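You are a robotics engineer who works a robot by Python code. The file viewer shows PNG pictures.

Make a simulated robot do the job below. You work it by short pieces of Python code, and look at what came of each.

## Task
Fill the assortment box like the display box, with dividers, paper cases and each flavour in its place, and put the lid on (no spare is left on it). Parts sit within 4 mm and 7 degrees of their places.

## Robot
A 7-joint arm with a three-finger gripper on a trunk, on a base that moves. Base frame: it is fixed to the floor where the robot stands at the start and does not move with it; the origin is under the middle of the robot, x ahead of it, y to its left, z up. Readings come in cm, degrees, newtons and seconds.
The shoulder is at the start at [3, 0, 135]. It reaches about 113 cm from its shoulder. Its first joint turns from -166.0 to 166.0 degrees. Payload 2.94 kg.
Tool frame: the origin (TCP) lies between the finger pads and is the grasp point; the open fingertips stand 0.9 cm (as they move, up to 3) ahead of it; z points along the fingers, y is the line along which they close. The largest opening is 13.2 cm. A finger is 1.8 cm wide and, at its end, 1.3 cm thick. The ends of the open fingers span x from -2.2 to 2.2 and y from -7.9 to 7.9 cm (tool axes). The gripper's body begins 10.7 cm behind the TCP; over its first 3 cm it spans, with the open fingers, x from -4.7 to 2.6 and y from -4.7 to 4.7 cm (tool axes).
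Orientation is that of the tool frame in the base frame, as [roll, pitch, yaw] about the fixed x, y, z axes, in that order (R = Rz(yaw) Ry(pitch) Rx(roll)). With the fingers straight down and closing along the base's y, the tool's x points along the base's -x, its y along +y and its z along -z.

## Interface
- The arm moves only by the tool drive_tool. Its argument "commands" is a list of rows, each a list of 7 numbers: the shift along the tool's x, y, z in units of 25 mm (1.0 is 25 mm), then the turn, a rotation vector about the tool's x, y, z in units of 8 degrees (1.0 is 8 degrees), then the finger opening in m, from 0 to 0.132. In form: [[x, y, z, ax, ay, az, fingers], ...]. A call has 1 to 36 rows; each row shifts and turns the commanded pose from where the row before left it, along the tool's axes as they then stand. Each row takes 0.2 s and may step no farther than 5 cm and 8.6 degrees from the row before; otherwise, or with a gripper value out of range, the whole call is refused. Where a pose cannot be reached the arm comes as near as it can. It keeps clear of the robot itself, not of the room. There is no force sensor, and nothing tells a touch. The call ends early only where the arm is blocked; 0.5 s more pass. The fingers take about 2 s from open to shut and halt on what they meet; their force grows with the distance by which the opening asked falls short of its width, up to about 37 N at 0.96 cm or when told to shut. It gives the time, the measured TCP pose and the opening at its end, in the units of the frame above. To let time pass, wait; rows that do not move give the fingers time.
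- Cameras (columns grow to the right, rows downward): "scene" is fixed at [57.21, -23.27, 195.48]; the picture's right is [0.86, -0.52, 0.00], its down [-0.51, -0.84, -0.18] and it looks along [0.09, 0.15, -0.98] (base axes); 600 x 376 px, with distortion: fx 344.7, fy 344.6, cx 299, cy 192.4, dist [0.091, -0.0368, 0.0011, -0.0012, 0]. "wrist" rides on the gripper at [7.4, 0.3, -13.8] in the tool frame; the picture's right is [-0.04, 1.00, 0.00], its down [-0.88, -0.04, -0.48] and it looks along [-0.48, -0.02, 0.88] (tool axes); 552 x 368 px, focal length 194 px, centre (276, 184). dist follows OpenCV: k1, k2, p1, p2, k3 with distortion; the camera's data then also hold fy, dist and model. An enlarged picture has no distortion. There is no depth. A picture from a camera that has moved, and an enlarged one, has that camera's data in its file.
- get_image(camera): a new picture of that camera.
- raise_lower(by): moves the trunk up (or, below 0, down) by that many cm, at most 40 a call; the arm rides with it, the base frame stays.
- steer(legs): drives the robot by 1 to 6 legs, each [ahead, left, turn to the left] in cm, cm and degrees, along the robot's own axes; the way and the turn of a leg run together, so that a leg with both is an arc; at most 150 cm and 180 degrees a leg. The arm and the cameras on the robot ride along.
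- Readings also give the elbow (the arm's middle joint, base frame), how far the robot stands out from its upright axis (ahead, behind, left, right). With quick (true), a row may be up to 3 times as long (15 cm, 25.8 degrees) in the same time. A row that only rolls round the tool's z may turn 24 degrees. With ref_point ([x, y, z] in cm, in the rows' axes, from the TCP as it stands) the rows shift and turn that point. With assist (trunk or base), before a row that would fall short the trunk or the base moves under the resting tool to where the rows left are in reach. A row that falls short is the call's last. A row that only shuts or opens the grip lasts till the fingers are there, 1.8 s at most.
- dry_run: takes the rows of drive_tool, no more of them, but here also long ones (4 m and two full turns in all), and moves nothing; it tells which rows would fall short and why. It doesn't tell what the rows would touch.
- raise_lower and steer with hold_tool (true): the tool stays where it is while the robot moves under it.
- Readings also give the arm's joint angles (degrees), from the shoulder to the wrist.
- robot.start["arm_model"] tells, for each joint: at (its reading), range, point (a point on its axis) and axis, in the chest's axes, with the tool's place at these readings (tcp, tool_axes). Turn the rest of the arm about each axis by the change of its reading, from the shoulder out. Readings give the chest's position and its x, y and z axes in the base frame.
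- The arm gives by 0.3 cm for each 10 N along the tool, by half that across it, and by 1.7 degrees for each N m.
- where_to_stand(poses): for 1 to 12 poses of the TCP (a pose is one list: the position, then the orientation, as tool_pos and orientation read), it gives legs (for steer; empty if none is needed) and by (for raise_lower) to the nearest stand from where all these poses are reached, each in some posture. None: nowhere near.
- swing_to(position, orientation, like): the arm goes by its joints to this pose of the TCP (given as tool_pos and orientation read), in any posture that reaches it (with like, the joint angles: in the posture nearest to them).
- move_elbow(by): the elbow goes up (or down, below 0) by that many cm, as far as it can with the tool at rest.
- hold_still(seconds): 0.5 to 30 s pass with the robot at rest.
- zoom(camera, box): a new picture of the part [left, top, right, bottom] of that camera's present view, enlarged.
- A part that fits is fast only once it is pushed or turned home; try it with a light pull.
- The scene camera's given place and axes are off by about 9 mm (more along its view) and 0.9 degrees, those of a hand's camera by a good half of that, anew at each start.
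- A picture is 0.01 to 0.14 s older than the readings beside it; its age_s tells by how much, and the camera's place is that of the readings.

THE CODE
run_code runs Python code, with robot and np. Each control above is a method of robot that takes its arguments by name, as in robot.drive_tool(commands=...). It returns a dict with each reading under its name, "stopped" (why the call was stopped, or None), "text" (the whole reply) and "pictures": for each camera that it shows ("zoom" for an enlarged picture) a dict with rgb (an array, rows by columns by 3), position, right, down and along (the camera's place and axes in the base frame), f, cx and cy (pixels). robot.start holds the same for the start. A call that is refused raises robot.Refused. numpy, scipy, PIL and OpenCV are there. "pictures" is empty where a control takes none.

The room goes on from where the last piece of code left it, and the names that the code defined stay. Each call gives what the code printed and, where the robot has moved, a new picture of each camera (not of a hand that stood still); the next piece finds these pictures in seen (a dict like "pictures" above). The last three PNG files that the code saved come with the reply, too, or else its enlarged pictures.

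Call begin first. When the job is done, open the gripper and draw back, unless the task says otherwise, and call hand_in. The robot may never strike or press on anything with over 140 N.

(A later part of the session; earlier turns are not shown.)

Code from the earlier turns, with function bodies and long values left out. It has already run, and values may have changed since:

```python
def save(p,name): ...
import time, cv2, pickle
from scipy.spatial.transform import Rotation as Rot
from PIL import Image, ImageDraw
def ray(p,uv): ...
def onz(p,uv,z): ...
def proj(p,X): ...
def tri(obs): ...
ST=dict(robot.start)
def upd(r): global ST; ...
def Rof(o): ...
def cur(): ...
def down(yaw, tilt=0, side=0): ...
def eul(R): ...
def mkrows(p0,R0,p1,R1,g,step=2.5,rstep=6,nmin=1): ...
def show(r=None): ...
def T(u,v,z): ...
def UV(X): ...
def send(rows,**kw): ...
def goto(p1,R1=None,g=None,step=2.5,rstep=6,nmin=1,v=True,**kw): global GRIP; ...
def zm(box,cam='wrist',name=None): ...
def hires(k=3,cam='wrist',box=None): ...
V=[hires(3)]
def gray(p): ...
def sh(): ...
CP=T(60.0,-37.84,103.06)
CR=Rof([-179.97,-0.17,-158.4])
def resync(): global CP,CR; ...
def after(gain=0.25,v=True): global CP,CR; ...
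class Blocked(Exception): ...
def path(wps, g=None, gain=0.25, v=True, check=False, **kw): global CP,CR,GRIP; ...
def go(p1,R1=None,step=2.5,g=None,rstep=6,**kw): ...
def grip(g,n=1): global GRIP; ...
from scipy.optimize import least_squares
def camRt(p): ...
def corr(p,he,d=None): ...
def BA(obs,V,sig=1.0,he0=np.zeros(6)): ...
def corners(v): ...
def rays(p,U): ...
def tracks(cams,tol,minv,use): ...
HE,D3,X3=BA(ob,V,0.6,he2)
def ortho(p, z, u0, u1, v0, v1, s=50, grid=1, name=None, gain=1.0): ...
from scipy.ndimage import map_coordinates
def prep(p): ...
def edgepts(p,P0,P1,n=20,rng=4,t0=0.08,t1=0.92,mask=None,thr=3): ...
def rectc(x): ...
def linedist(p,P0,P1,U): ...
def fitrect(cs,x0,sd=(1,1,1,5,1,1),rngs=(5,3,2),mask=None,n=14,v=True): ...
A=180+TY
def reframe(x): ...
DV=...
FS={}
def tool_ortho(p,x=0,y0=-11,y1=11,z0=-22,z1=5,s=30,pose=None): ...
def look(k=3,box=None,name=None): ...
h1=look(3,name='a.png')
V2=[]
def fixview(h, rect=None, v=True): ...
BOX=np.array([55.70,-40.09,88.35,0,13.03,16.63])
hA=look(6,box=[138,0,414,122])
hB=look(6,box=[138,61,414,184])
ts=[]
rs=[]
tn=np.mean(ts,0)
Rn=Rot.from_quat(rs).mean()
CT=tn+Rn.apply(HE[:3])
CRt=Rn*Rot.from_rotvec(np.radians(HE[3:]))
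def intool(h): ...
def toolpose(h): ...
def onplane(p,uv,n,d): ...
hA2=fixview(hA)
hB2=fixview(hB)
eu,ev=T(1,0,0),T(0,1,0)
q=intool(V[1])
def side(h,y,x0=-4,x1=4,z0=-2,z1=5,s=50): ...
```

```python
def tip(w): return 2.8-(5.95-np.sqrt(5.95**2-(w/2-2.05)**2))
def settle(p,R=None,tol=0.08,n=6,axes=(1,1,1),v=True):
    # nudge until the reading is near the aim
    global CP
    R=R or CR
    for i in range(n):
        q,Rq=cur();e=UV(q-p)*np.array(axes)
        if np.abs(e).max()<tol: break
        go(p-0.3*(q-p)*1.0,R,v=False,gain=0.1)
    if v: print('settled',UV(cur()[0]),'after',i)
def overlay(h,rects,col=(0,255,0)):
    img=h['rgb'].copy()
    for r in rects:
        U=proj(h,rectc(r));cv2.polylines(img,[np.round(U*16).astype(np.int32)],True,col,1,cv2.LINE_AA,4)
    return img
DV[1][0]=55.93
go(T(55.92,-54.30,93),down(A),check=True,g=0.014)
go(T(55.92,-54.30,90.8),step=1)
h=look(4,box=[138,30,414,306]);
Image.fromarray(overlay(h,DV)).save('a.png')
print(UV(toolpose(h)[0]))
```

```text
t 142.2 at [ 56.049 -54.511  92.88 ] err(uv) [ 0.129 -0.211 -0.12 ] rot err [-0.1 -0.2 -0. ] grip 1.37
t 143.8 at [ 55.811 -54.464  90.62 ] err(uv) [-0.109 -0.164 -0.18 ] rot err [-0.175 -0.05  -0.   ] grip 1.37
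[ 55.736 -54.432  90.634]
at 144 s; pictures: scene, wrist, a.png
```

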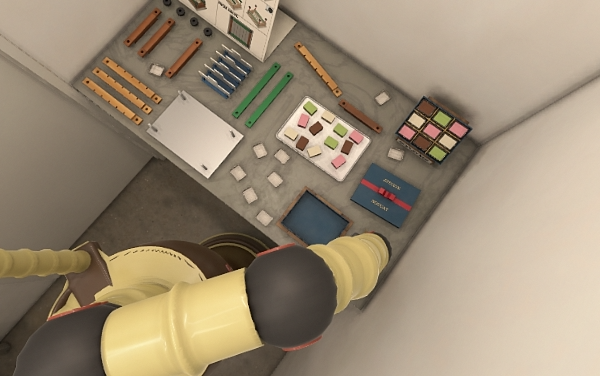

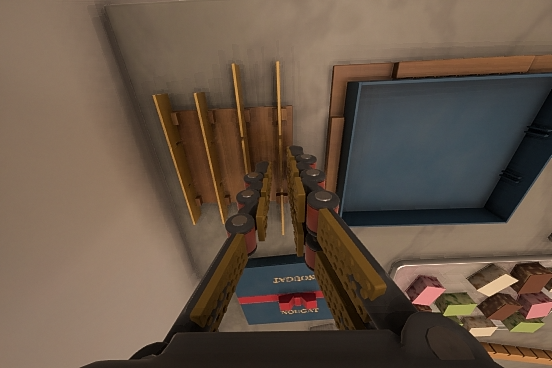

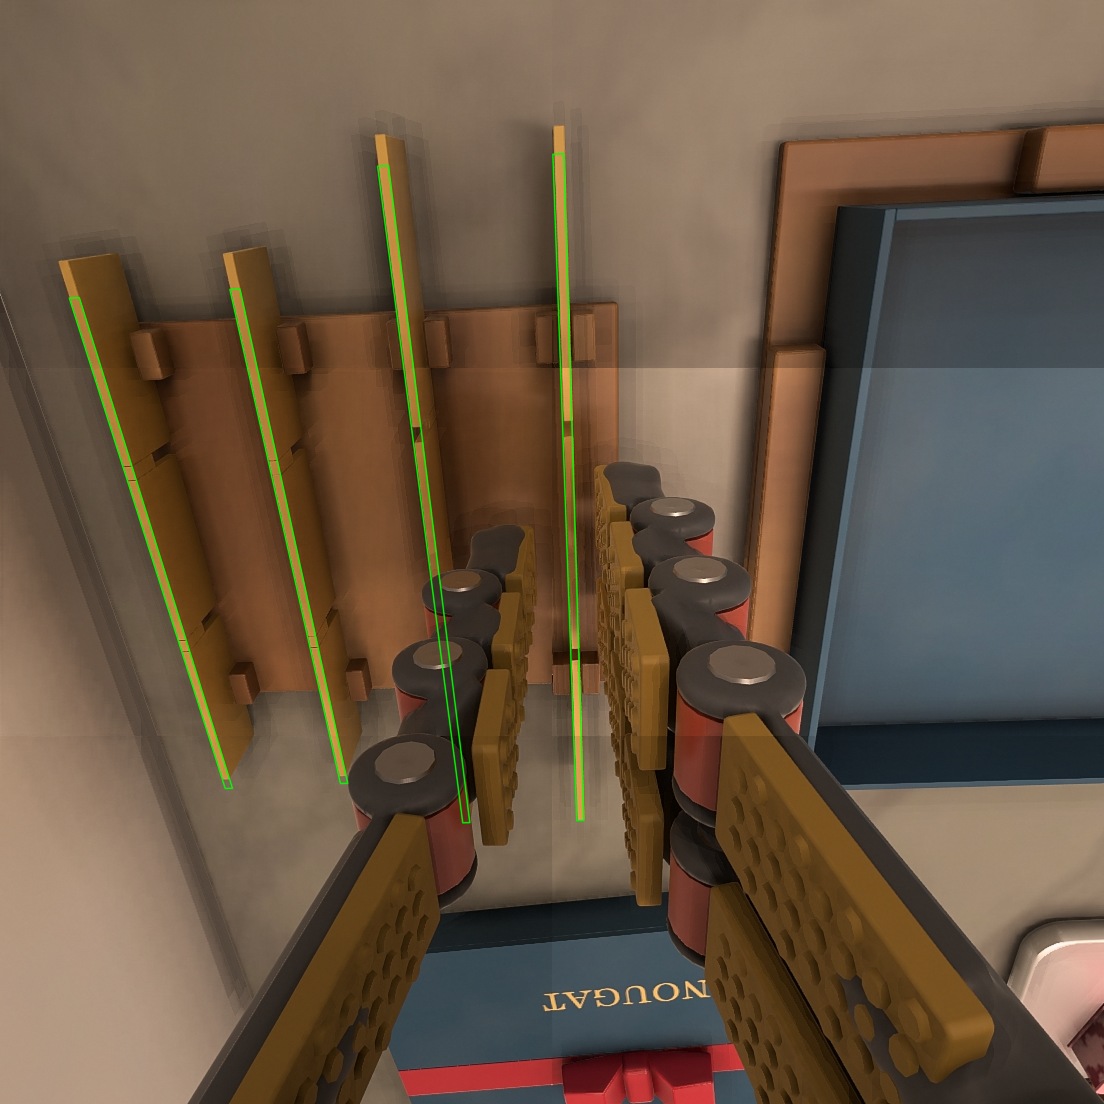

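```python
for uv in[(559,126),(568,421),(568,436),(575,649),(575,660),(580,821),(381,135),(417,427),(418,441),(230,253),(274,461),(276,474),(313,637),(314,647),(343,778),(65,261),(127,466),(131,480),(183,641),(185,651),(226,780)]: print(uv,UV(onz(h,uv,87.56)))
print(UV(onz(h,(896,221),88.35)))
img=cv2.resize(h['rgb'][290:390,500:640],None,fx=6,fy=6,interpolation=cv2.INTER_CUBIC);img2=cv2.resize(h['rgb'][620:720,510:650],None,fx=6,fy=6,interpolation=cv2.INTER_CUBIC)
Image.fromarray((255*(np.concatenate([img,img2],1)/255.)**0.7).astype(np.uint8)).save('a.png')
```

```text
(559, 126) [ 47.456 -54.266  87.56 ]
(568, 421) [ 52.734 -54.274  87.56 ]
(568, 436) [ 53.054 -54.285  87.56 ]
(575, 649) [ 58.356 -54.283  87.56 ]
(575, 660) [ 58.674 -54.291  87.56 ]
(580, 821) [ 63.998 -54.299  87.56 ]
(381, 135) [ 47.457 -57.46   87.56 ]
(417, 427) [ 52.732 -57.476  87.56 ]
(418, 441) [ 53.033 -57.492  87.56 ]
(230, 253) [ 49.247 -60.637  87.56 ]
(274, 461) [ 53.346 -60.672  87.56 ]
(276, 474) [ 53.638 -60.691  87.56 ]
(313, 637) [ 57.771 -60.666  87.56 ]
(314, 647) [ 58.055 -60.695  87.56 ]
(343, 778) [ 62.211 -60.693  87.56 ]
(65, 261) [ 49.253 -63.855  87.56 ]
(127, 466) [ 53.329 -63.904  87.56 ]
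(131, 480) [ 53.646 -63.913  87.56 ]
(183, 641) [ 57.762 -63.882  87.56 ]
(185, 651) [ 58.048 -63.91   87.56 ]
(226, 780) [ 62.166 -63.9    87.56 ]
[ 49.192 -48.329  88.35 ]
at 144 s; pictures: a.png
```

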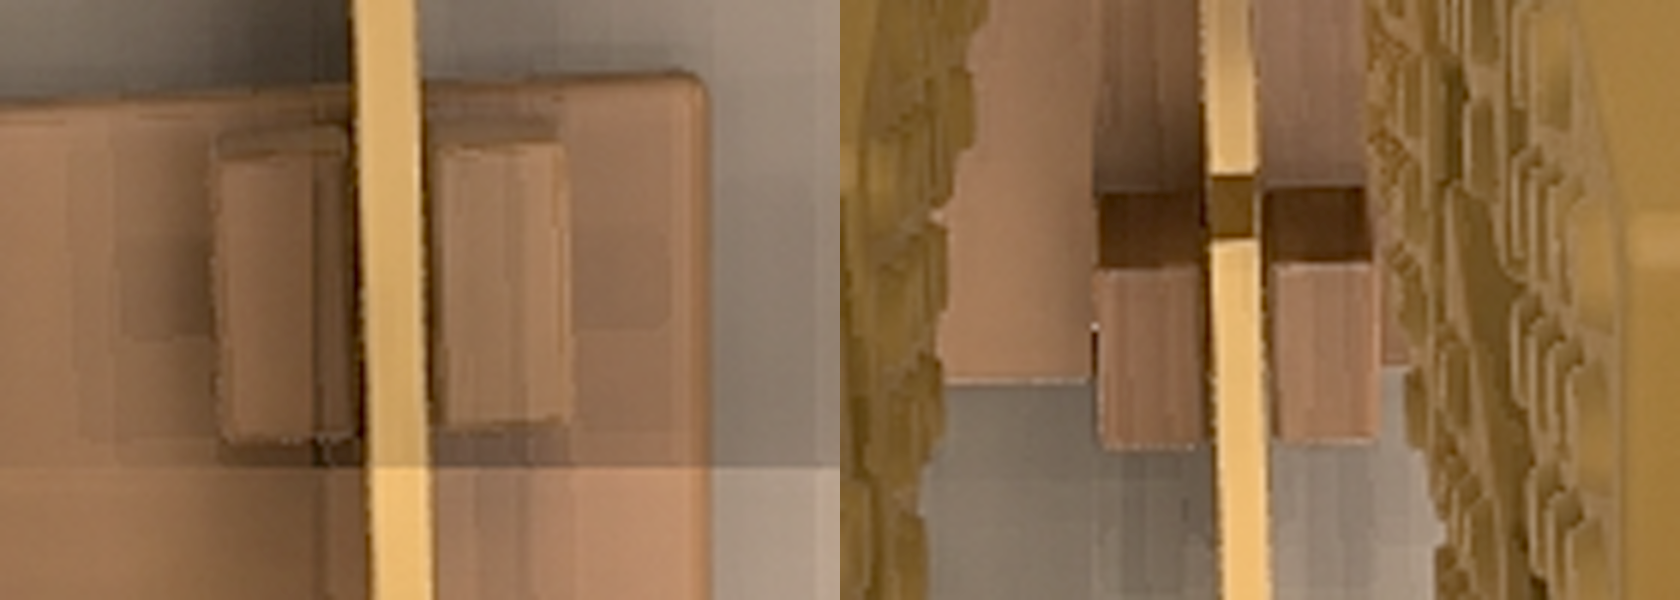

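```python
for k in range(4): DV[k][0]=55.71;DV[k][4]=[16.5,12.9][k//2]
go(T(55.71,-54.29,88.85),step=0.6);settle(T(55.71,-54.29,88.85))
grip(0.0,3);upd(robot.hold_still(seconds=0.5));show()
h=look(4,box=[138,30,414,306]);
Image.fromarray(overlay(h,DV)).save('a.png')
print(UV(toolpose(h)[0]))
```

```text
t 145.1 at [ 55.504 -54.286  88.79 ] err(uv) [-0.206  0.004 -0.06 ] rot err [-0.031 -0.037 -0.   ] grip 1.37
settled [ 55.672 -54.178  88.86 ] after 5
grip 0.19
t 150.6 pos [71.08, -31.15, 88.87] ori [-180.0, 0.2, -159.5] grip 0.19 q [15.1, 28.6, 52.7, 79.4, 0.4, 18.9, -35.8] elbow [53.57, -26.77, 153.45] trunk [-41.1, 12.9]
[ 55.626 -54.213  88.872]
at 151 s; pictures: scene, wrist, a.png
```

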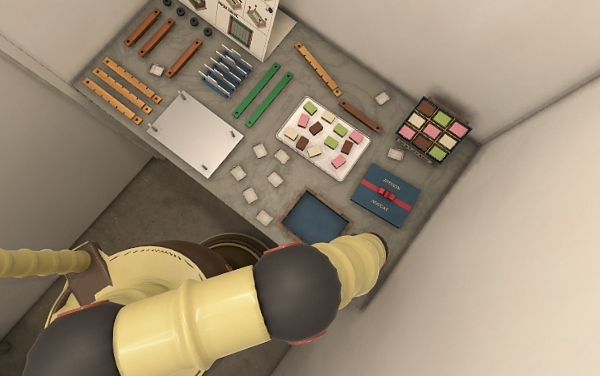

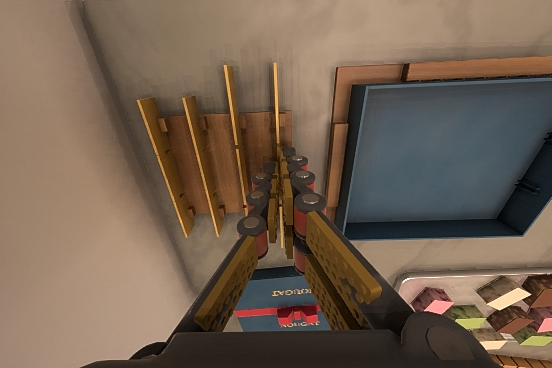

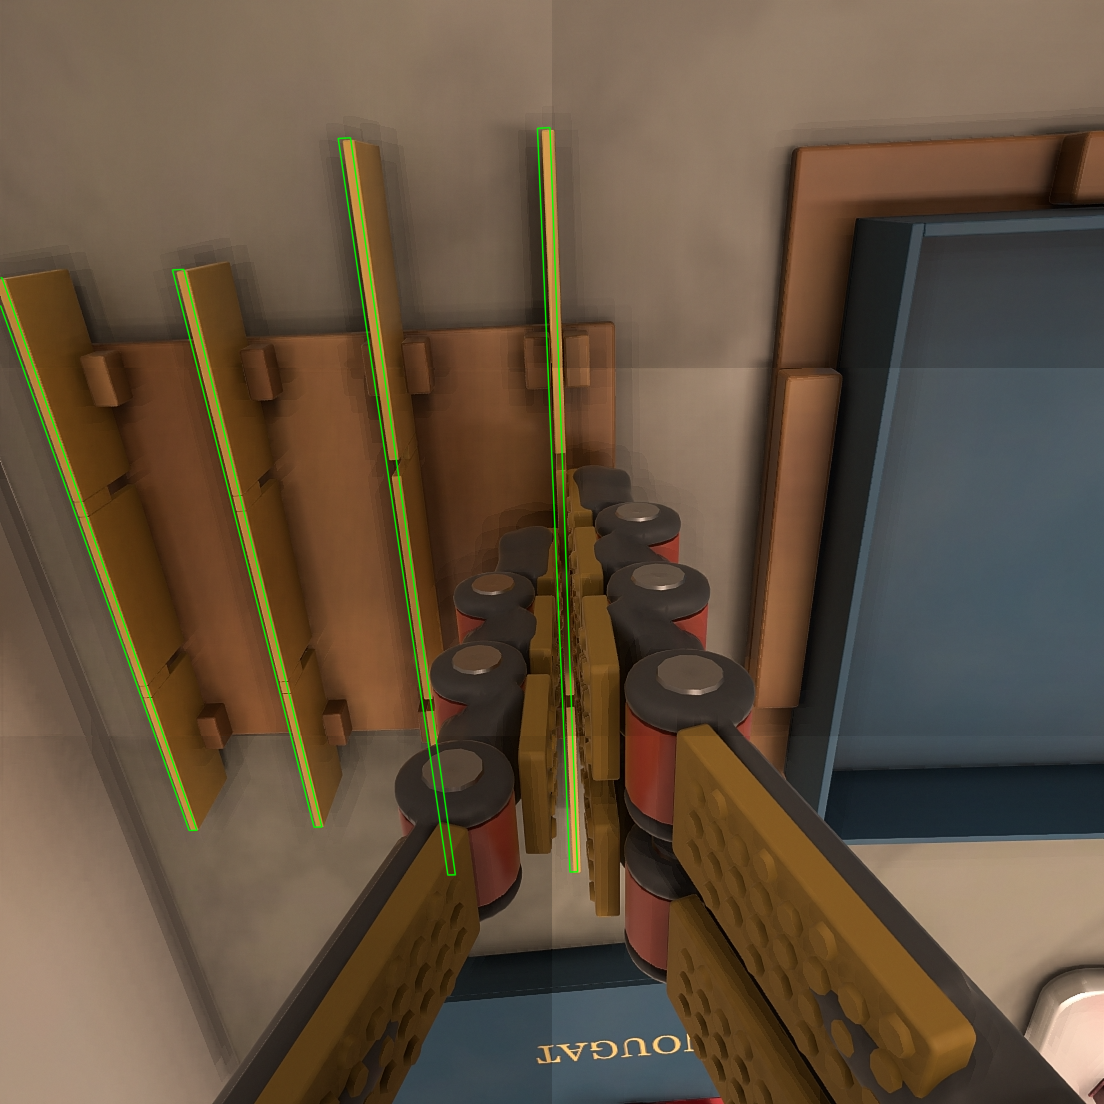

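```python
hG=fixview(h)
go(T(55.71,-54.27,90.5),step=0.4)
go(T(55.71,-54.27,94),step=1.5)
go(T(57.9,-40.09,94),down(A),step=2,check=True)
go(T(57.9,-40.09,94),down(A+90),rstep=5,check=True)
go(T(57.9,-40.09,91),step=1)
h=look(4,box=[138,0,414,276]);
Image.fromarray(overlay(h,[BOX])).save('a.png');show()
```

```text
view fix [-0.04   0.108  0.005] [0.018 0.008 0.043] med 0.07
t 151.9 at [ 55.897 -54.347  90.36 ] err(uv) [ 0.187 -0.077 -0.14 ] rot err [ 0.079 -0.105  0.   ] grip 0.19
t 153.0 at [ 55.666 -54.25   94.11 ] err(uv) [-0.044  0.02   0.11 ] rot err [ 0.259 -0.079 -0.099] grip 0.19
t 155.6 at [ 57.825 -40.025  94.22 ] err(uv) [-0.075  0.065  0.22 ] rot err [ 0.2 -0.1 -0.1] grip 0.19
t 159.8 at [ 57.977 -40.104  94.22 ] err(uv) [ 0.077 -0.014  0.22 ] rot err [-0.001  0.3    0.4  ] grip 0.19
t 161.1 at [ 57.877 -40.056  91.27 ] err(uv) [-0.023  0.034  0.27 ] rot err [0.099 0.325 0.1  ] grip 0.19
t 161.1 pos [68.24, -17.25, 91.27] ori [179.6, 0.1, -69.3] grip 0.19 q [-0.7, 22.0, 54.3, 87.3, 0.3, 16.5, -110.1] elbow [52.15, -17.78, 156.73] trunk [-41.1, 12.9]
at 161 s; pictures: scene, wrist, a.png
```

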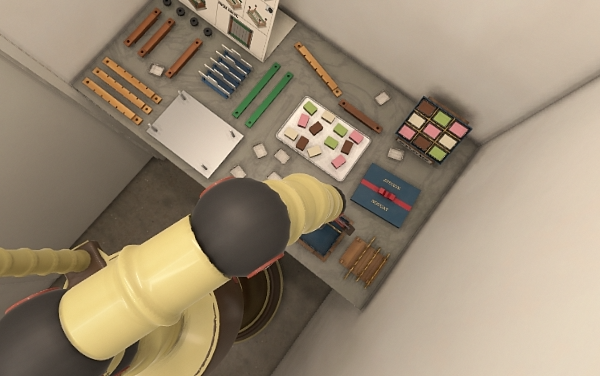

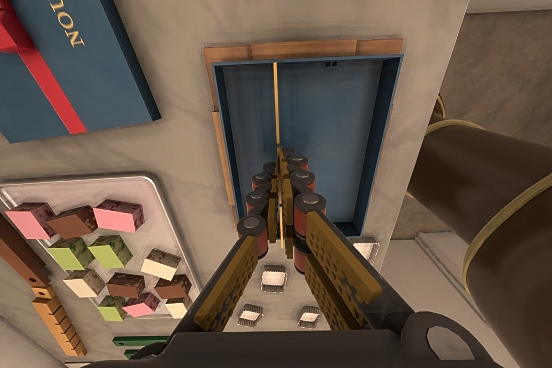

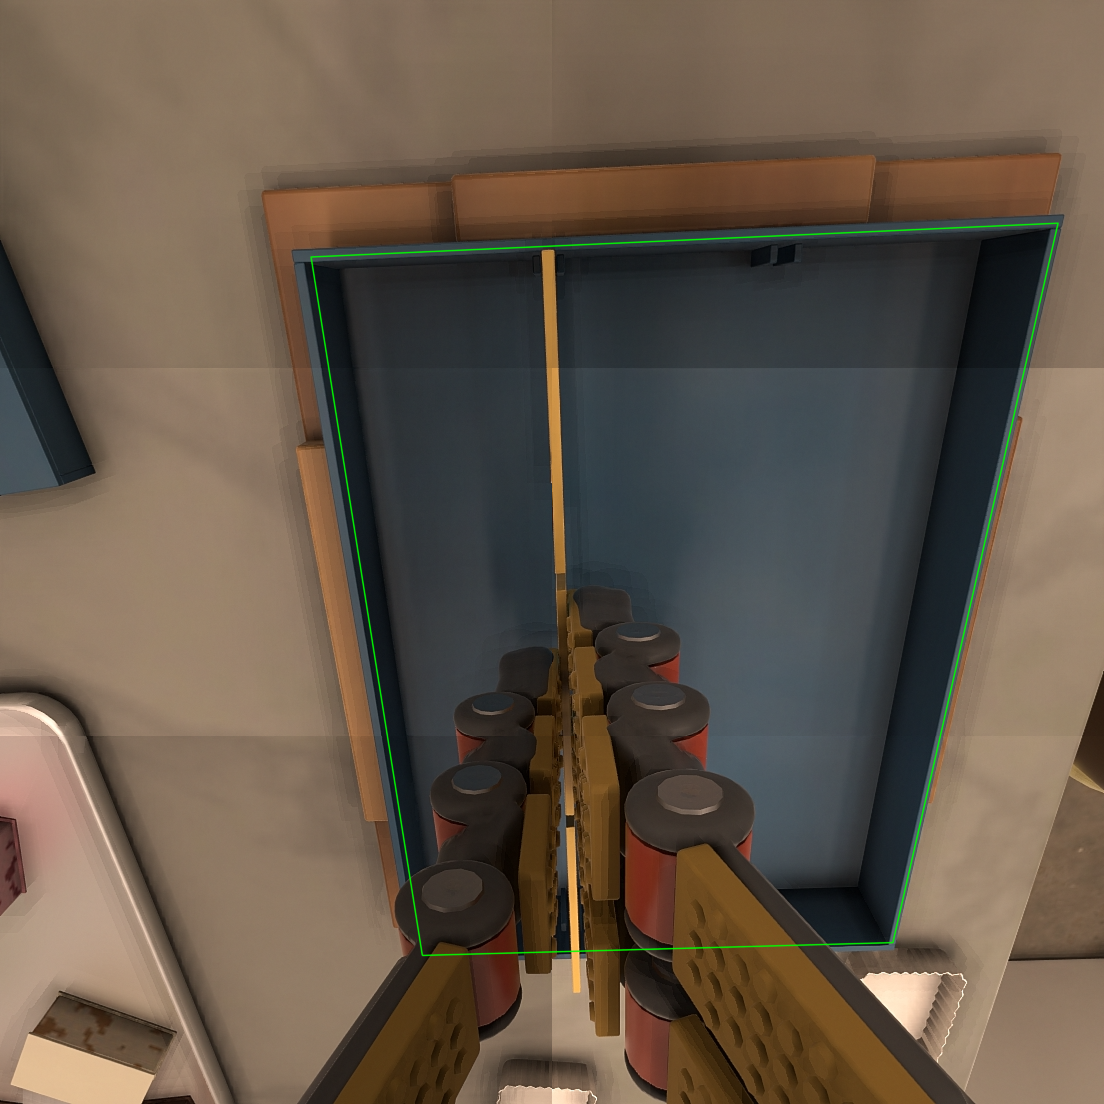

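```python
def yel(img):
    f=img.astype(np.float32);return f[...,0]-f[...,2]
def divinhand(h,L,zt=1.3,x0=0,v=True,rng=7):
    # lateral fit of the top edge in the tool frame, and its two ends
    q=intool(h);Y=cv2.GaussianBlur(yel(h['rgb']),(0,0),0.6);pts=[]
    for x in list(np.linspace(3.4,L/2-0.3,10))+list(np.linspace(-L/2+0.3,-4.6,6)):
        ys=np.arange(-0.22,0.221,0.004)*(1 if x<0 else 1.6)
        U=proj(q,np.stack([np.full_like(ys,x+x0),ys,np.full_like(ys,zt)],1))
        pr=map_coordinates(Y,[U[:,1],U[:,0]],order=1);th=(pr.max()+np.percentile(pr,10))/2;m=pr>th
        k=np.argmax(pr);a=k;b=k
        while a>0 and m[a-1]:a-=1
        while b<len(m)-1 and m[b+1]:b+=1
        if 0.13<ys[b]-ys[a]<0.3: pts.append((x,(ys[a]+ys[b])/2))
    pts=np.array(pts);c=np.polyfit(pts[:,0],pts[:,1],1)
    ends=[]
    for s in(1,-1):
        xs=s*np.arange(L/2-1.2,L/2+1.2,0.005)+x0
        U=proj(q,np.stack([xs,np.polyval(c,xs),np.full_like(xs,zt)],1));pr=map_coordinates(Y,[U[:,1],U[:,0]],order=1)
        d=pr[:-10]-pr[10:];ends.append(U[np.argmax(d)+5])
    # solve for x centre and z of the top edge (taken as level in the hand)
    o,d1=ray(q,ends[0]);_,d2=ray(q,ends[1]);k1,k2=d1[0]/d1[2],d2[0]/d2[2];dz=L/(k1-k2);xc=o[0]+dz*(k1+k2)/2;z=o[2]+dz
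    if v: print('in hand: xc %.3f y %.3f ztop %.3f yaw %.2f n %d res %.3f'%(xc,c[1],z,np.degrees(c[0]),len(pts),np.std(pts[:,1]-np.polyval(c,pts[:,0]))))
    return dict(xc=xc,y=c[1],k=c[0],z=z,L=L)
def divpts(ih):
    L=ih['L'];return np.array([[ih['xc']+s*L/2,ih['y']+ih['k']*s*L/2,ih['z']+dz] for dz in(2,0) for s in(1,-1)])
def divstate(ih,box=[138,0,414,276],name=None):
    h=fixview(look(4,box=box));P,R=toolpose(h);W=UV(P+R.apply(divpts(ih)))
    print('tool(vis)',UV(P),'read',UV(cur()[0]),'cmd',UV(CP),'\n bottom ends',W[0],W[1])
    if name: save(h,name)
    return h,W
ihG=divinhand(hG,16.5);P,R=toolpose(hG);print(UV(P+R.apply(divpts(ihG))))
ih=divinhand(h,16.5)
h,W=divstate(ih)
```

```text
in hand: xc -0.103 y -0.014 ztop 1.331 yaw -0.06 n 16 res 0.003
[[ 47.449 -54.126  85.52 ]
 [ 63.949 -54.1    85.571]
 [ 47.443 -54.123  87.52 ]
 [ 63.943 -54.097  87.571]]
in hand: xc -0.103 y -0.015 ztop 1.331 yaw -0.05 n 16 res 0.002
view fix [-0.121  0.115 -0.044] [-0.001  0.025 -0.018] med 0.16
tool(vis) [ 57.85  -40.007  91.116] read [ 57.877 -40.056  91.27 ] cmd [ 57.894 -40.081  91.067] 
 bottom ends [ 57.886 -48.148  87.77 ] [ 57.808 -31.648  87.801]
at 161 s; pictures: 463_zoom.png, 464_zoom.png, 465_zoom.png
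```

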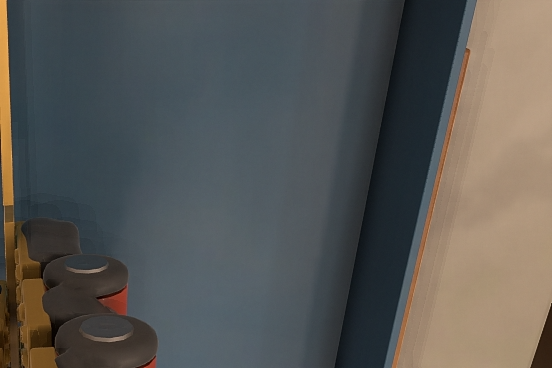

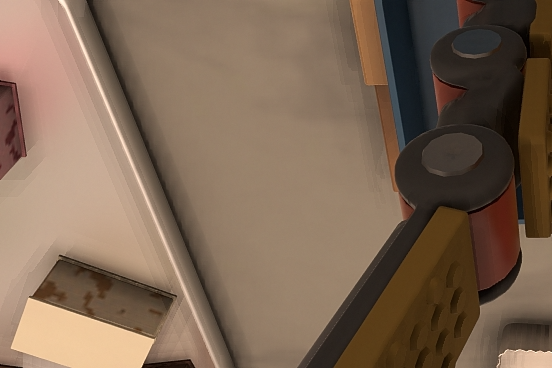

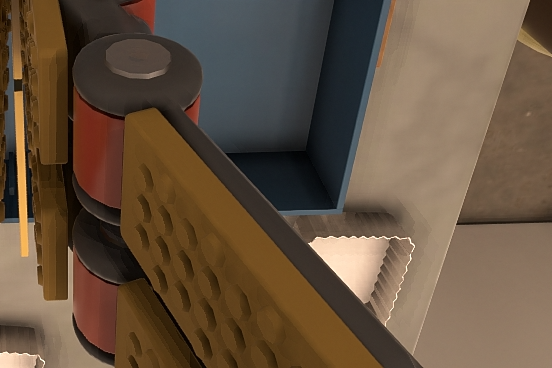

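```python
def strip(p,P0,P1,w,n=8,rng=0.35,t0=0.04,t1=0.96,thr=2.5):
    # centre points (pixels) of a flat level strip of width w that runs from P0 to P1
    g=prep(p);d=(P1-P0);Ln=np.linalg.norm(d);d=d/Ln;nr=np.cross([0,0,1],d);ds=0.005
    ss=np.arange(-rng-w,rng+w+1e-6,ds);out=[]
    for t in np.linspace(t0,t1,n):
        Q=P0+d*(t*Ln)+ss[:,None]*nr;prs=[]
        for o in np.linspace(-0.2,0.2,7):
            U=proj(p,Q+o*d)
            if U.min()<3 or U[:,0].max()>g.shape[1]-4 or U[:,1].max()>g.shape[0]-4: prs=None;break
            prs.append(np.stack([map_coordinates(g[...,c],[U[:,1],U[:,0]],order=1) for c in range(3)],1))
        if prs is None: continue
        pr=np.mean(prs,0);k=4
        D=np.zeros_like(pr);D[k:-k]=pr[2*k:]-pr[:-2*k];gr=np.linalg.norm(D,axis=1)
        m=int(round(w/2/ds));sc=np.zeros(len(ss));sc[m:-m]=np.sqrt(gr[:-2*m]*gr[2*m:])
        yield_ok=(pr[:,2]>pr[:,0]+4) if strip.blue else (pr[:,0]>pr[:,2]+40)
        sc*=yield_ok;j=np.argmax(sc)
        if sc[j]<thr or abs(ss[j])>rng: continue
        a,b=max(0,j-8),j+9;ww=np.clip(sc[a:b]-0.7*sc[j],0,None);s=(ss[a:b]*ww).sum()/ww.sum()
        out.append(proj(p,P0+d*(t*Ln)+s*nr)[0])
    return np.array(out).reshape(-1,2)
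strip.blue=True
RIM=np.array([55.70,-40.09,88.35,0,13.2,16.8])
def fixview(h,v=True,sp=0.08,sr=0.06):
    d=np.zeros(6);C=rectc(RIM);prep(h)
    for rng in(0.45,0.12):
        p=corr(h,np.zeros(6),d)
        E=[(k,strip(p,C[k],C[(k+1)%4],0.2,12,rng)) for k in range(4)]
        def f(y):
            q=corr(h,np.zeros(6),y);return np.concatenate([y[:3]/sp,y[3:]/sr]+[linedist(q,C[k],C[(k+1)%4],U)/0.5 for k,U in E if len(U)])
        s=least_squares(f,d,loss='soft_l1',f_scale=2);s=least_squares(f,s.x,loss='cauchy',f_scale=3);d=s.x
    if v: print('view fix',UV(d[:3]),d[3:],'med',np.median(np.abs(s.fun[6:]*0.5)).round(2),[len(U) for k,U in E])
    return corr(h,np.zeros(6),d)
for x in (hA,hB,h1,V2[0],V2[1]): fixview(x)
h,W=divstate(ih);Image.fromarray(overlay(h,[BOX])).save('a.png')
```

```text
view fix [-0.039  0.042 -0.045] [ 0.025  0.011 -0.048] med 0.08 [5, 0, 5, 5]
view fix [-0.105 -0.04   0.047] [-0.017  0.01   0.017] med 0.06 [3, 12, 3, 0]
view fix [-0.091  0.044  0.026] [ 0.015 -0.034  0.024] med 0.1 [12, 12, 10, 7]
view fix [ 0.089  0.039 -0.04 ] [ 0.011 -0.004  0.007] med 0.05 [0, 11, 11, 11]
view fix [-0.069 -0.041 -0.044] [-0.018  0.005  0.013] med 0.03 [8, 10, 10, 0]
view fix [-0.126 -0.067 -0.066] [ 0.017  0.027 -0.013] med 0.07 [12, 1, 10, 12]
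tool(vis) [ 57.845 -40.185  91.096] read [ 57.877 -40.056  91.27 ] cmd [ 57.894 -40.081  91.067] 
 bottom ends [ 57.883 -48.325  87.747] [ 57.804 -31.825  87.783]
at 161 s; pictures: a.png
```

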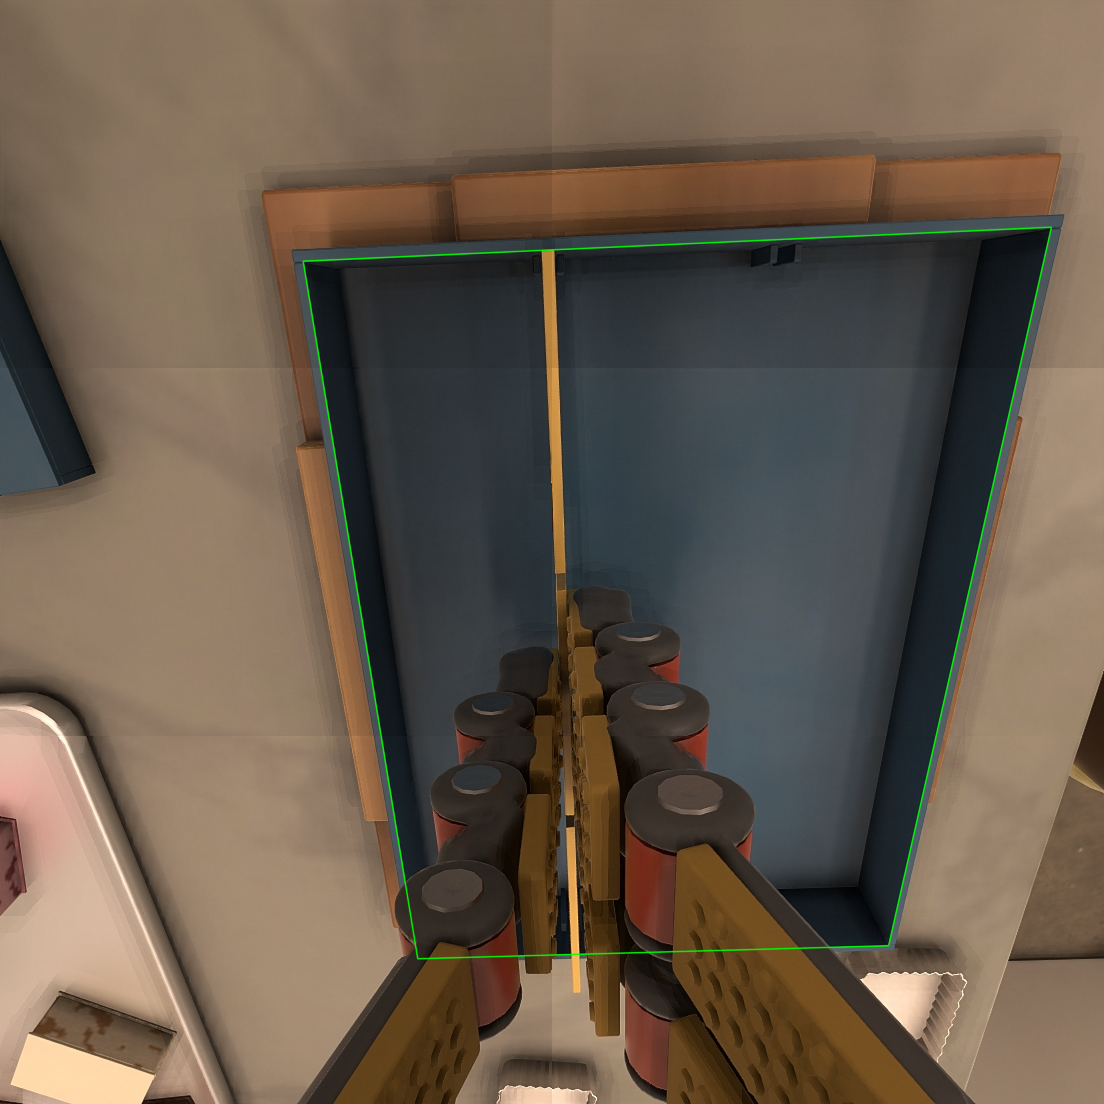

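```python
def nudge(du=0,dv=0,dz=0,dyaw=0,step=0.3,**kw):
    go(CP+T(du,dv,dz),Rot.from_euler('z',dyaw,degrees=True)*CR,step=step,gain=0,v=False,**kw)
def tiny(): Image.fromarray(np.zeros((4,4,3),np.uint8)).save('t.png')
nudge(0.03,-0.06,-0.22,-0.2)
h,W=divstate(ih)
for it in range(6):
    e=W[:2,0]-57.90
    if np.abs(e).max()<0.055: break
    nudge(-0.5*e.mean(),0,0,np.degrees((e[1]-e[0])/16.5)*0.6);h,W=divstate(ih)
nudge(0,0,-0.35,step=0.4);h,W=divstate(ih,name='a.png');divinhand(h,16.5)
```

```text
view fix [-0.026  0.03  -0.079] [ 0.015  0.013 -0.038] med 0.05 [12, 1, 10, 12]
tool(vis) [ 57.829 -40.246  90.844] read [ 57.873 -40.182  90.78 ] cmd [ 57.924 -40.141  90.847] 
 bottom ends [ 57.875 -48.386  87.495] [ 57.781 -31.886  87.532]
view fix [-0.071  0.072  0.012] [0.035 0.027 0.027] med 0.04 [12, 1, 10, 12]
tool(vis) [ 57.856 -40.191  90.808] read [ 57.789 -40.322  90.93 ] cmd [ 57.96  -40.141  90.847] 
 bottom ends [ 57.821 -48.333  87.465] [ 57.873 -31.833  87.49 ]
view fix [-0.066  0.063  0.031] [0.062 0.048 0.016] med 0.06 [12, 2, 10, 12]
tool(vis) [ 57.856 -40.148  90.781] read [ 57.788 -40.268  90.88 ] cmd [ 57.987 -40.141  90.847] 
 bottom ends [ 57.82  -48.289  87.434] [ 57.875 -31.789  87.467]
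view fix [-0.062  0.071  0.011] [0.041 0.031 0.025] med 0.04 [12, 2, 10, 12]
tool(vis) [ 57.909 -40.151  90.81 ] read [ 57.943 -40.166  90.94 ] cmd [ 58.013 -40.141  90.847] 
 bottom ends [ 57.874 -48.292  87.464] [ 57.925 -31.792  87.493]
view fix [-0.146 -0.075 -0.019] [0.028 0.013 0.235] med 0.05 [12, 2, 10, 12]
tool(vis) [ 57.959 -40.172  90.532] read [ 57.993 -40.174  90.58 ] cmd [ 58.013 -40.141  90.498] 
 bottom ends [ 57.946 -48.311  87.183] [ 57.949 -31.811  87.219]
in hand: xc -0.103 y -0.014 ztop 1.331 yaw -0.06 n 16 res 0.002
at 164 s; pictures: scene, wrist, a.png
```

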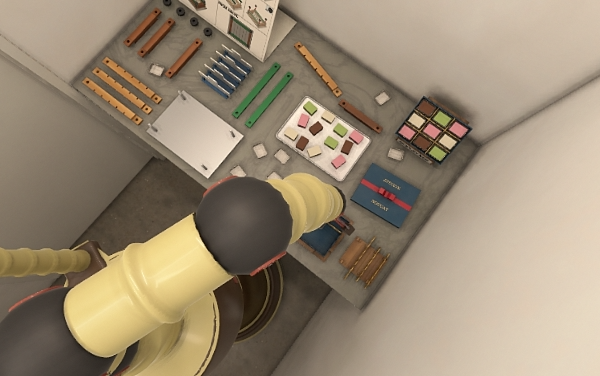

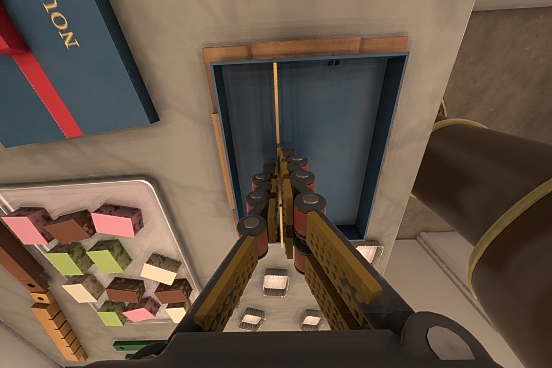

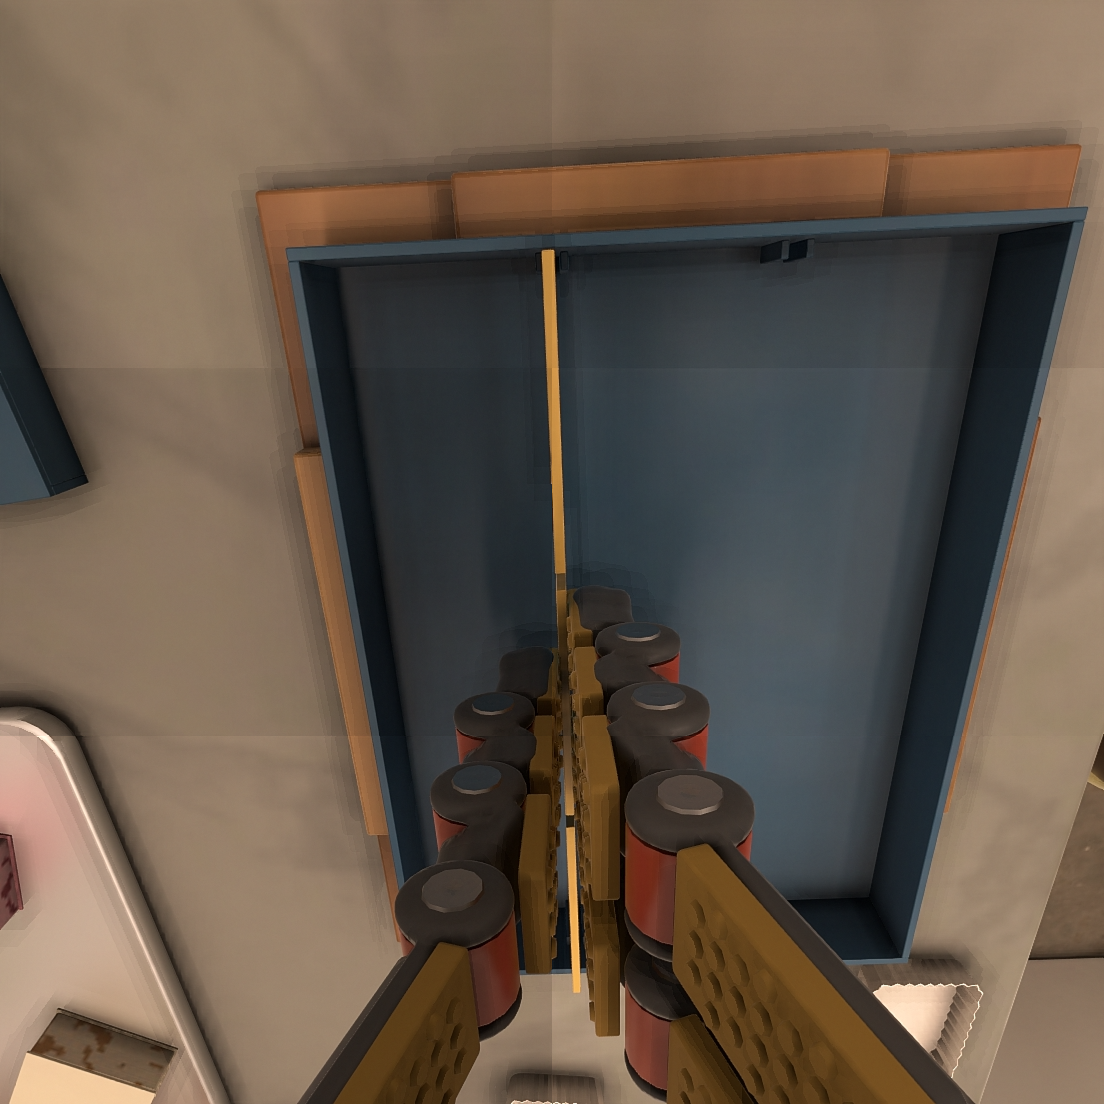

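```python
nudge(-0.07,0,-0.6,step=0.2);h,W=divstate(ih)
nudge(0,0,-0.6,step=0.2);h,W=divstate(ih)
if W[:2,2].max()<86.25:
    nudge(0,0,-0.35,step=0.15);h,W=divstate(ih);divinhand(h,16.5)
    grip(0.012,3)
    go(CP+[0,0,4],step=0.8)
    h=fixview(look(4,box=[138,0,414,276]));save(h,'a.png')
```

```text
view fix [-0.119 -0.009  0.029] [0.068 0.036 0.226] med 0.09 [11, 2, 11, 12]
tool(vis) [ 57.848 -40.182  89.866] read [ 57.819 -40.098  89.94 ] cmd [ 57.943 -40.141  89.898] 
 bottom ends [ 57.843 -48.324  86.523] [ 57.845 -31.824  86.547]
view fix [-0.079 -0.092 -0.109] [0.051 0.028 0.197] med 0.1 [10, 2, 11, 11]
tool(vis) [ 57.943 -40.178  89.258] read [ 58.124 -40.137  89.34 ] cmd [ 57.943 -40.141  89.298] 
 bottom ends [ 57.934 -48.32   85.915] [ 57.942 -31.82   85.94 ]
view fix [-0.069 -0.167 -0.074] [-0.009 -0.012  0.175] med 0.07 [10, 2, 11, 11]
tool(vis) [ 57.91  -40.152  89.129] read [ 57.862 -40.039  89.22 ] cmd [ 57.943 -40.141  88.948] 
 bottom ends [ 57.901 -48.286  85.769] [ 57.923 -31.787  85.828]
in hand: xc -0.113 y -0.014 ztop 1.335 yaw -0.04 n 16 res 0.002
grip 1.21
t 169.5 at [ 57.876 -40.173  92.68 ] err(uv) [-0.067 -0.031 -0.268] rot err [ 0.075  0.043 -0.349] grip 1.21
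view fix [-0.043 -0.094 -0.035] [-0.014 -0.011  0.125] med 0.08 [12, 3, 8, 12]
at 170 s; pictures: scene, wrist, a.png
```

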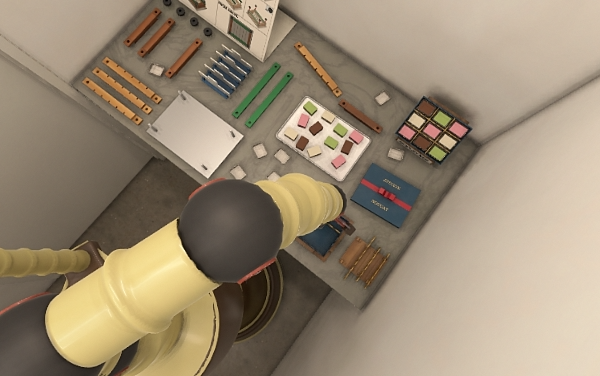

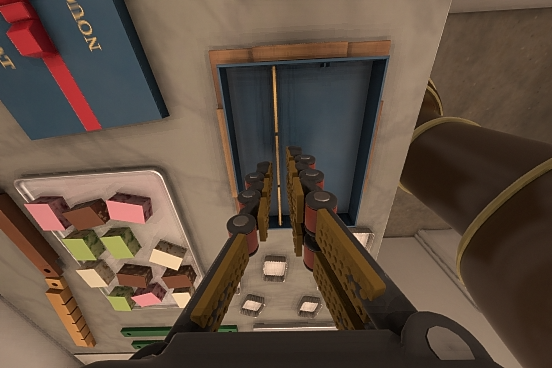

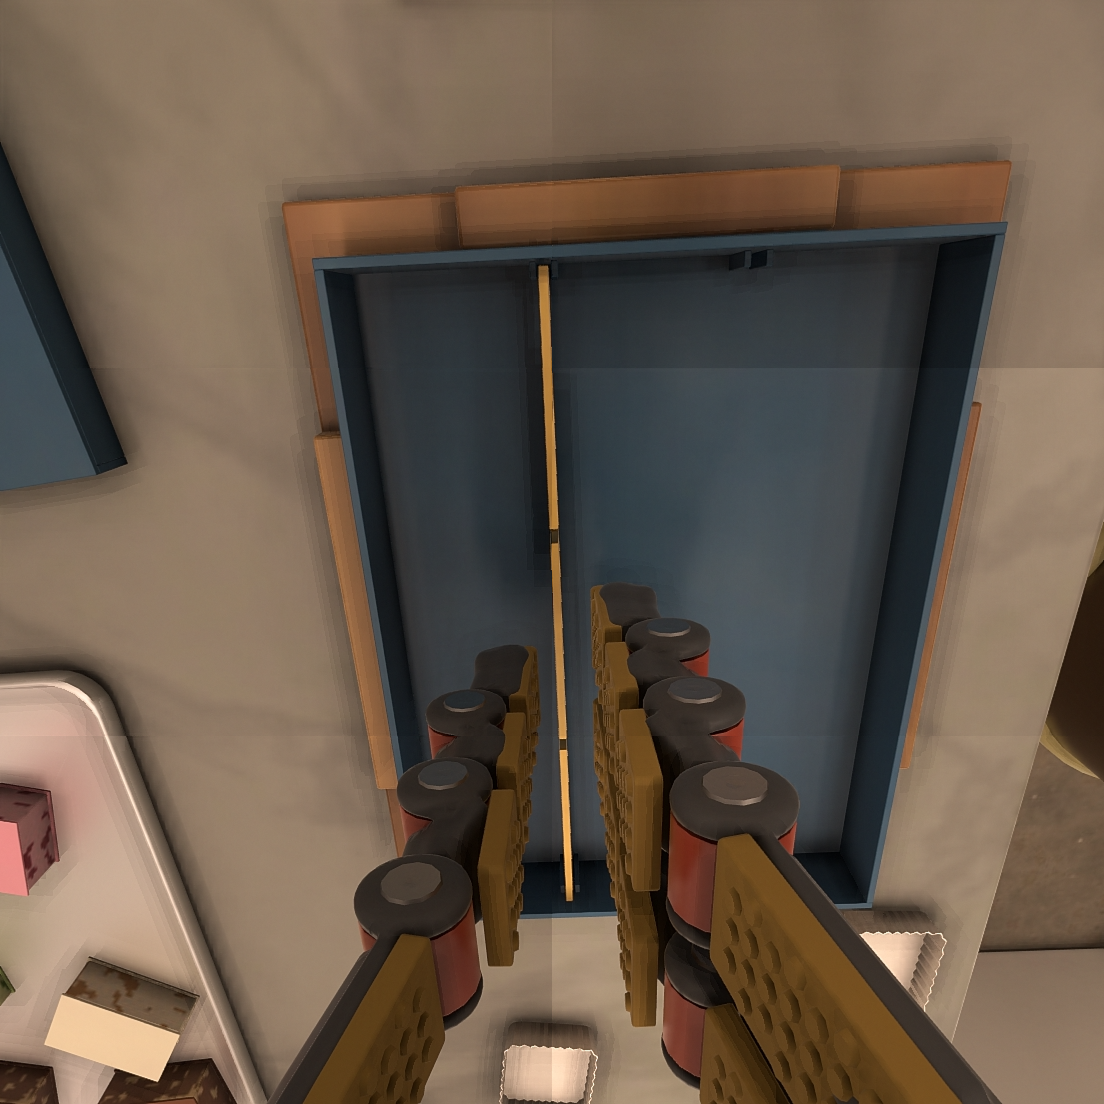

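```python
def fitrim(hs):
    x=RIM.copy()
    for rng in(0.45,0.15):
        C=rectc(x);E=[(p,k,strip(p,C[k],C[(k+1)%4],0.2,12,rng)) for p in hs for k in range(4)]
        def f(y):
            C=rectc([y[0],y[1],88.35,y[2],13.2,16.8]);return np.concatenate([linedist(p,C[k],C[(k+1)%4],U) for p,k,U in E if len(U)])
        s=least_squares(f,x[[0,1,3]],loss='soft_l1',f_scale=2);x[[0,1,3]]=s.x
    return x
go(T(55.71,-45,95),down(A),rstep=8,check=True,g=0.014)
hr=[look(4,box=[138,0,414,276])]
go(T(55.71,-57.49,92),down(A),check=True)
go(T(55.71,-57.49,90.6),step=0.8)
h=look(4,box=[138,30,414,306]);print(fitrim(hr),fitrim([h]))
print([UV(onz(h,uv,87.56)) for uv in[(552,130)]])
Image.fromarray(overlay(h,DV[1:])).save('a.png')
```

```text
t 172.4 at [ 55.635 -45.025  95.09 ] err(uv) [-0.075 -0.025  0.09 ] rot err [ 0.201 -0.3    0.201] grip 1.41
t 174.7 at [ 55.566 -57.202  92.19 ] err(uv) [-0.144  0.288  0.19 ] rot err [ 0.201 -0.3    0.201] grip 1.41
t 175.7 at [ 55.75  -57.623  90.75 ] err(uv) [ 0.04  -0.133  0.15 ] rot err [ 0.15  -0.225  0.15 ] grip 1.41
[ 55.839 -39.989  88.35    0.052  13.2    16.8  ] [ 55.59  -39.972  88.35   -0.137  13.2    16.8  ]
[array([ 47.463, -57.477,  87.56 ])]
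at 176 s; pictures: scene, wrist, a.png
```

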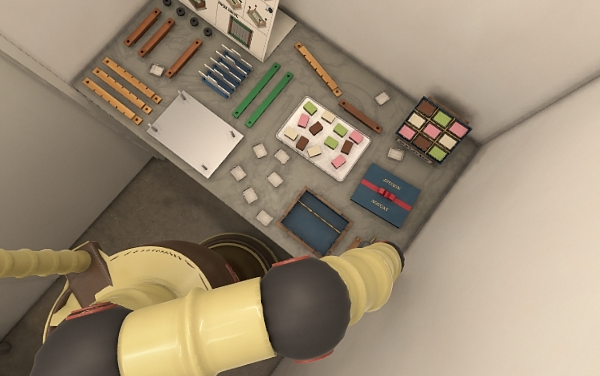

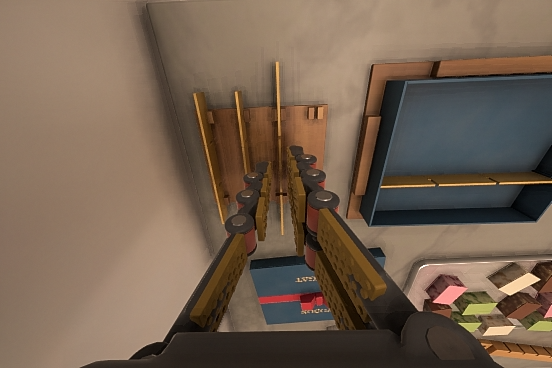

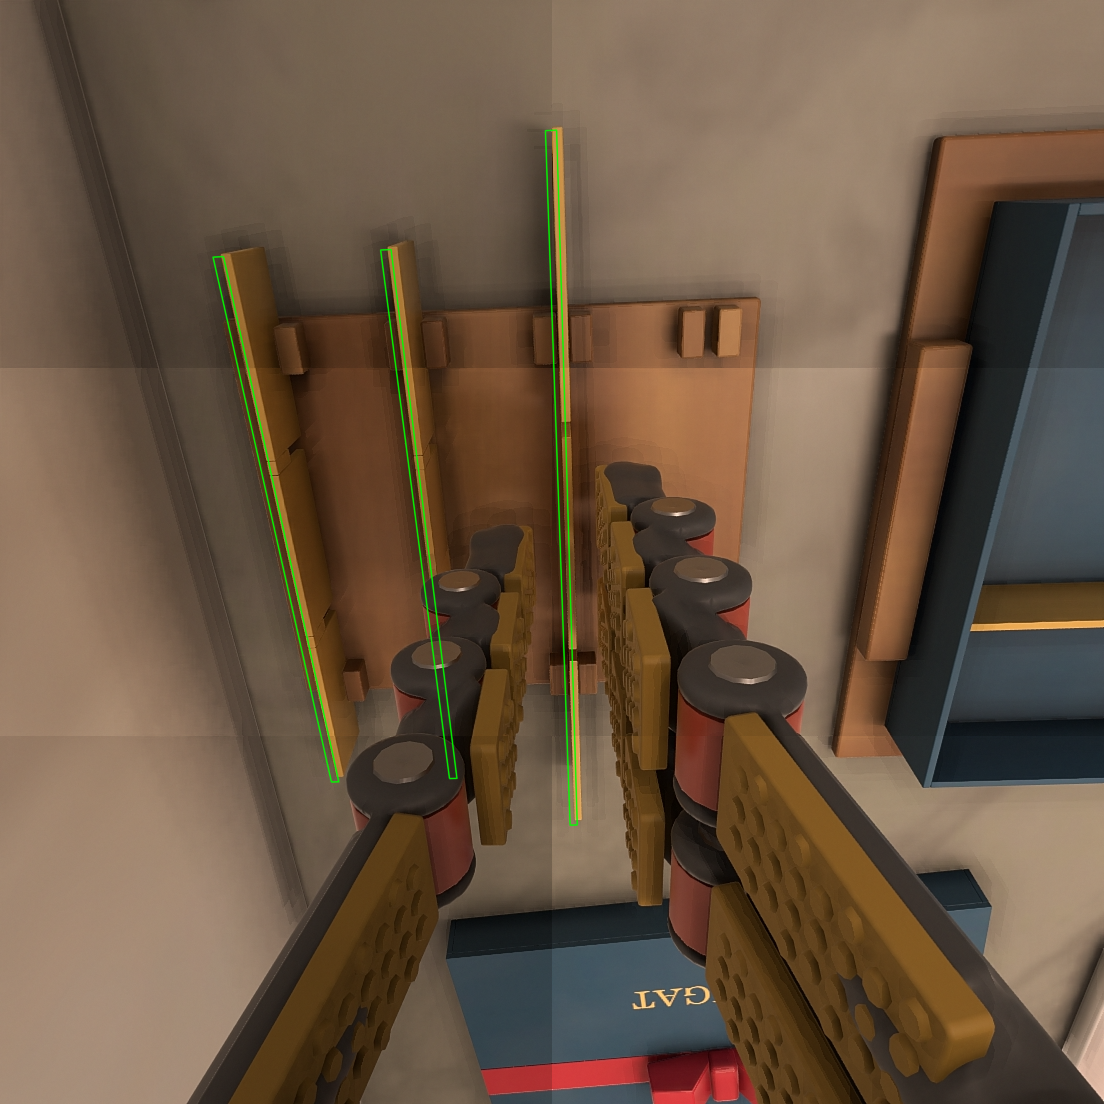

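```python
go(T(55.71,-57.49,88.85),step=0.6);settle(T(55.71,-57.49,88.85),tol=0.1,n=3)
grip(0.0,3)
go(T(55.71,-57.49,90.5),step=0.4)
go(T(55.71,-57.49,94),step=1.5)
go(T(53.55,-40.05,94),down(A),step=2,check=True)
go(T(53.55,-40.05,94),down(A+90),rstep=5,check=True)
go(T(53.55,-40.05,92.1),step=0.7)
h=look(4,box=[138,0,414,276]);print(fitrim([h]));ih=divinhand(h,16.5)
h,W=divstate(ih,name='a.png')
```

```text
t 176.7 at [ 56.015 -57.573  88.68 ] err(uv) [ 0.305 -0.083 -0.17 ] rot err [ 0.113 -0.169  0.113] grip 1.41
settled [ 55.699 -57.476  88.86 ] after 1
grip 0.23
t 180.2 at [ 55.715 -57.546  90.63 ] err(uv) [ 0.005 -0.056  0.13 ] rot err [ 0.176 -0.113  0.077] grip 0.23
t 181.2 at [ 55.907 -57.233  93.98 ] err(uv) [ 0.197  0.257 -0.02 ] rot err [ 0.132 -0.085  0.057] grip 0.23
t 184.1 at [ 53.574 -39.888  93.97 ] err(uv) [ 0.024  0.162 -0.03 ] rot err [ 0.001  0.3   -0.3  ] grip 0.23
t 188.4 at [ 53.524 -39.848  94.08 ] err(uv) [-0.026  0.202  0.08 ] rot err [-0.2    0.3   -0.001] grip 0.23
t 189.3 at [ 53.481 -40.163  92.   ] err(uv) [-0.069 -0.113 -0.1  ] rot err [-0.25   0.125 -0.2  ] grip 0.23
[ 55.839 -40.033  88.35   -0.241  13.2    16.8  ]
in hand: xc -0.062 y -0.015 ztop 1.274 yaw -0.05 n 16 res 0.001
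view fix [-0.068 -0.067 -0.176] [-0.02   0.004  0.132] med 0.07 [8, 3, 12, 12]
tool(vis) [ 53.398 -40.266  92.083] read [ 53.481 -40.163  92.   ] cmd [ 53.533 -40.078  92.075] 
 bottom ends [ 53.401 -48.471  88.851] [ 53.394 -31.971  88.767]
at 189 s; pictures: scene, wrist, a.png
```

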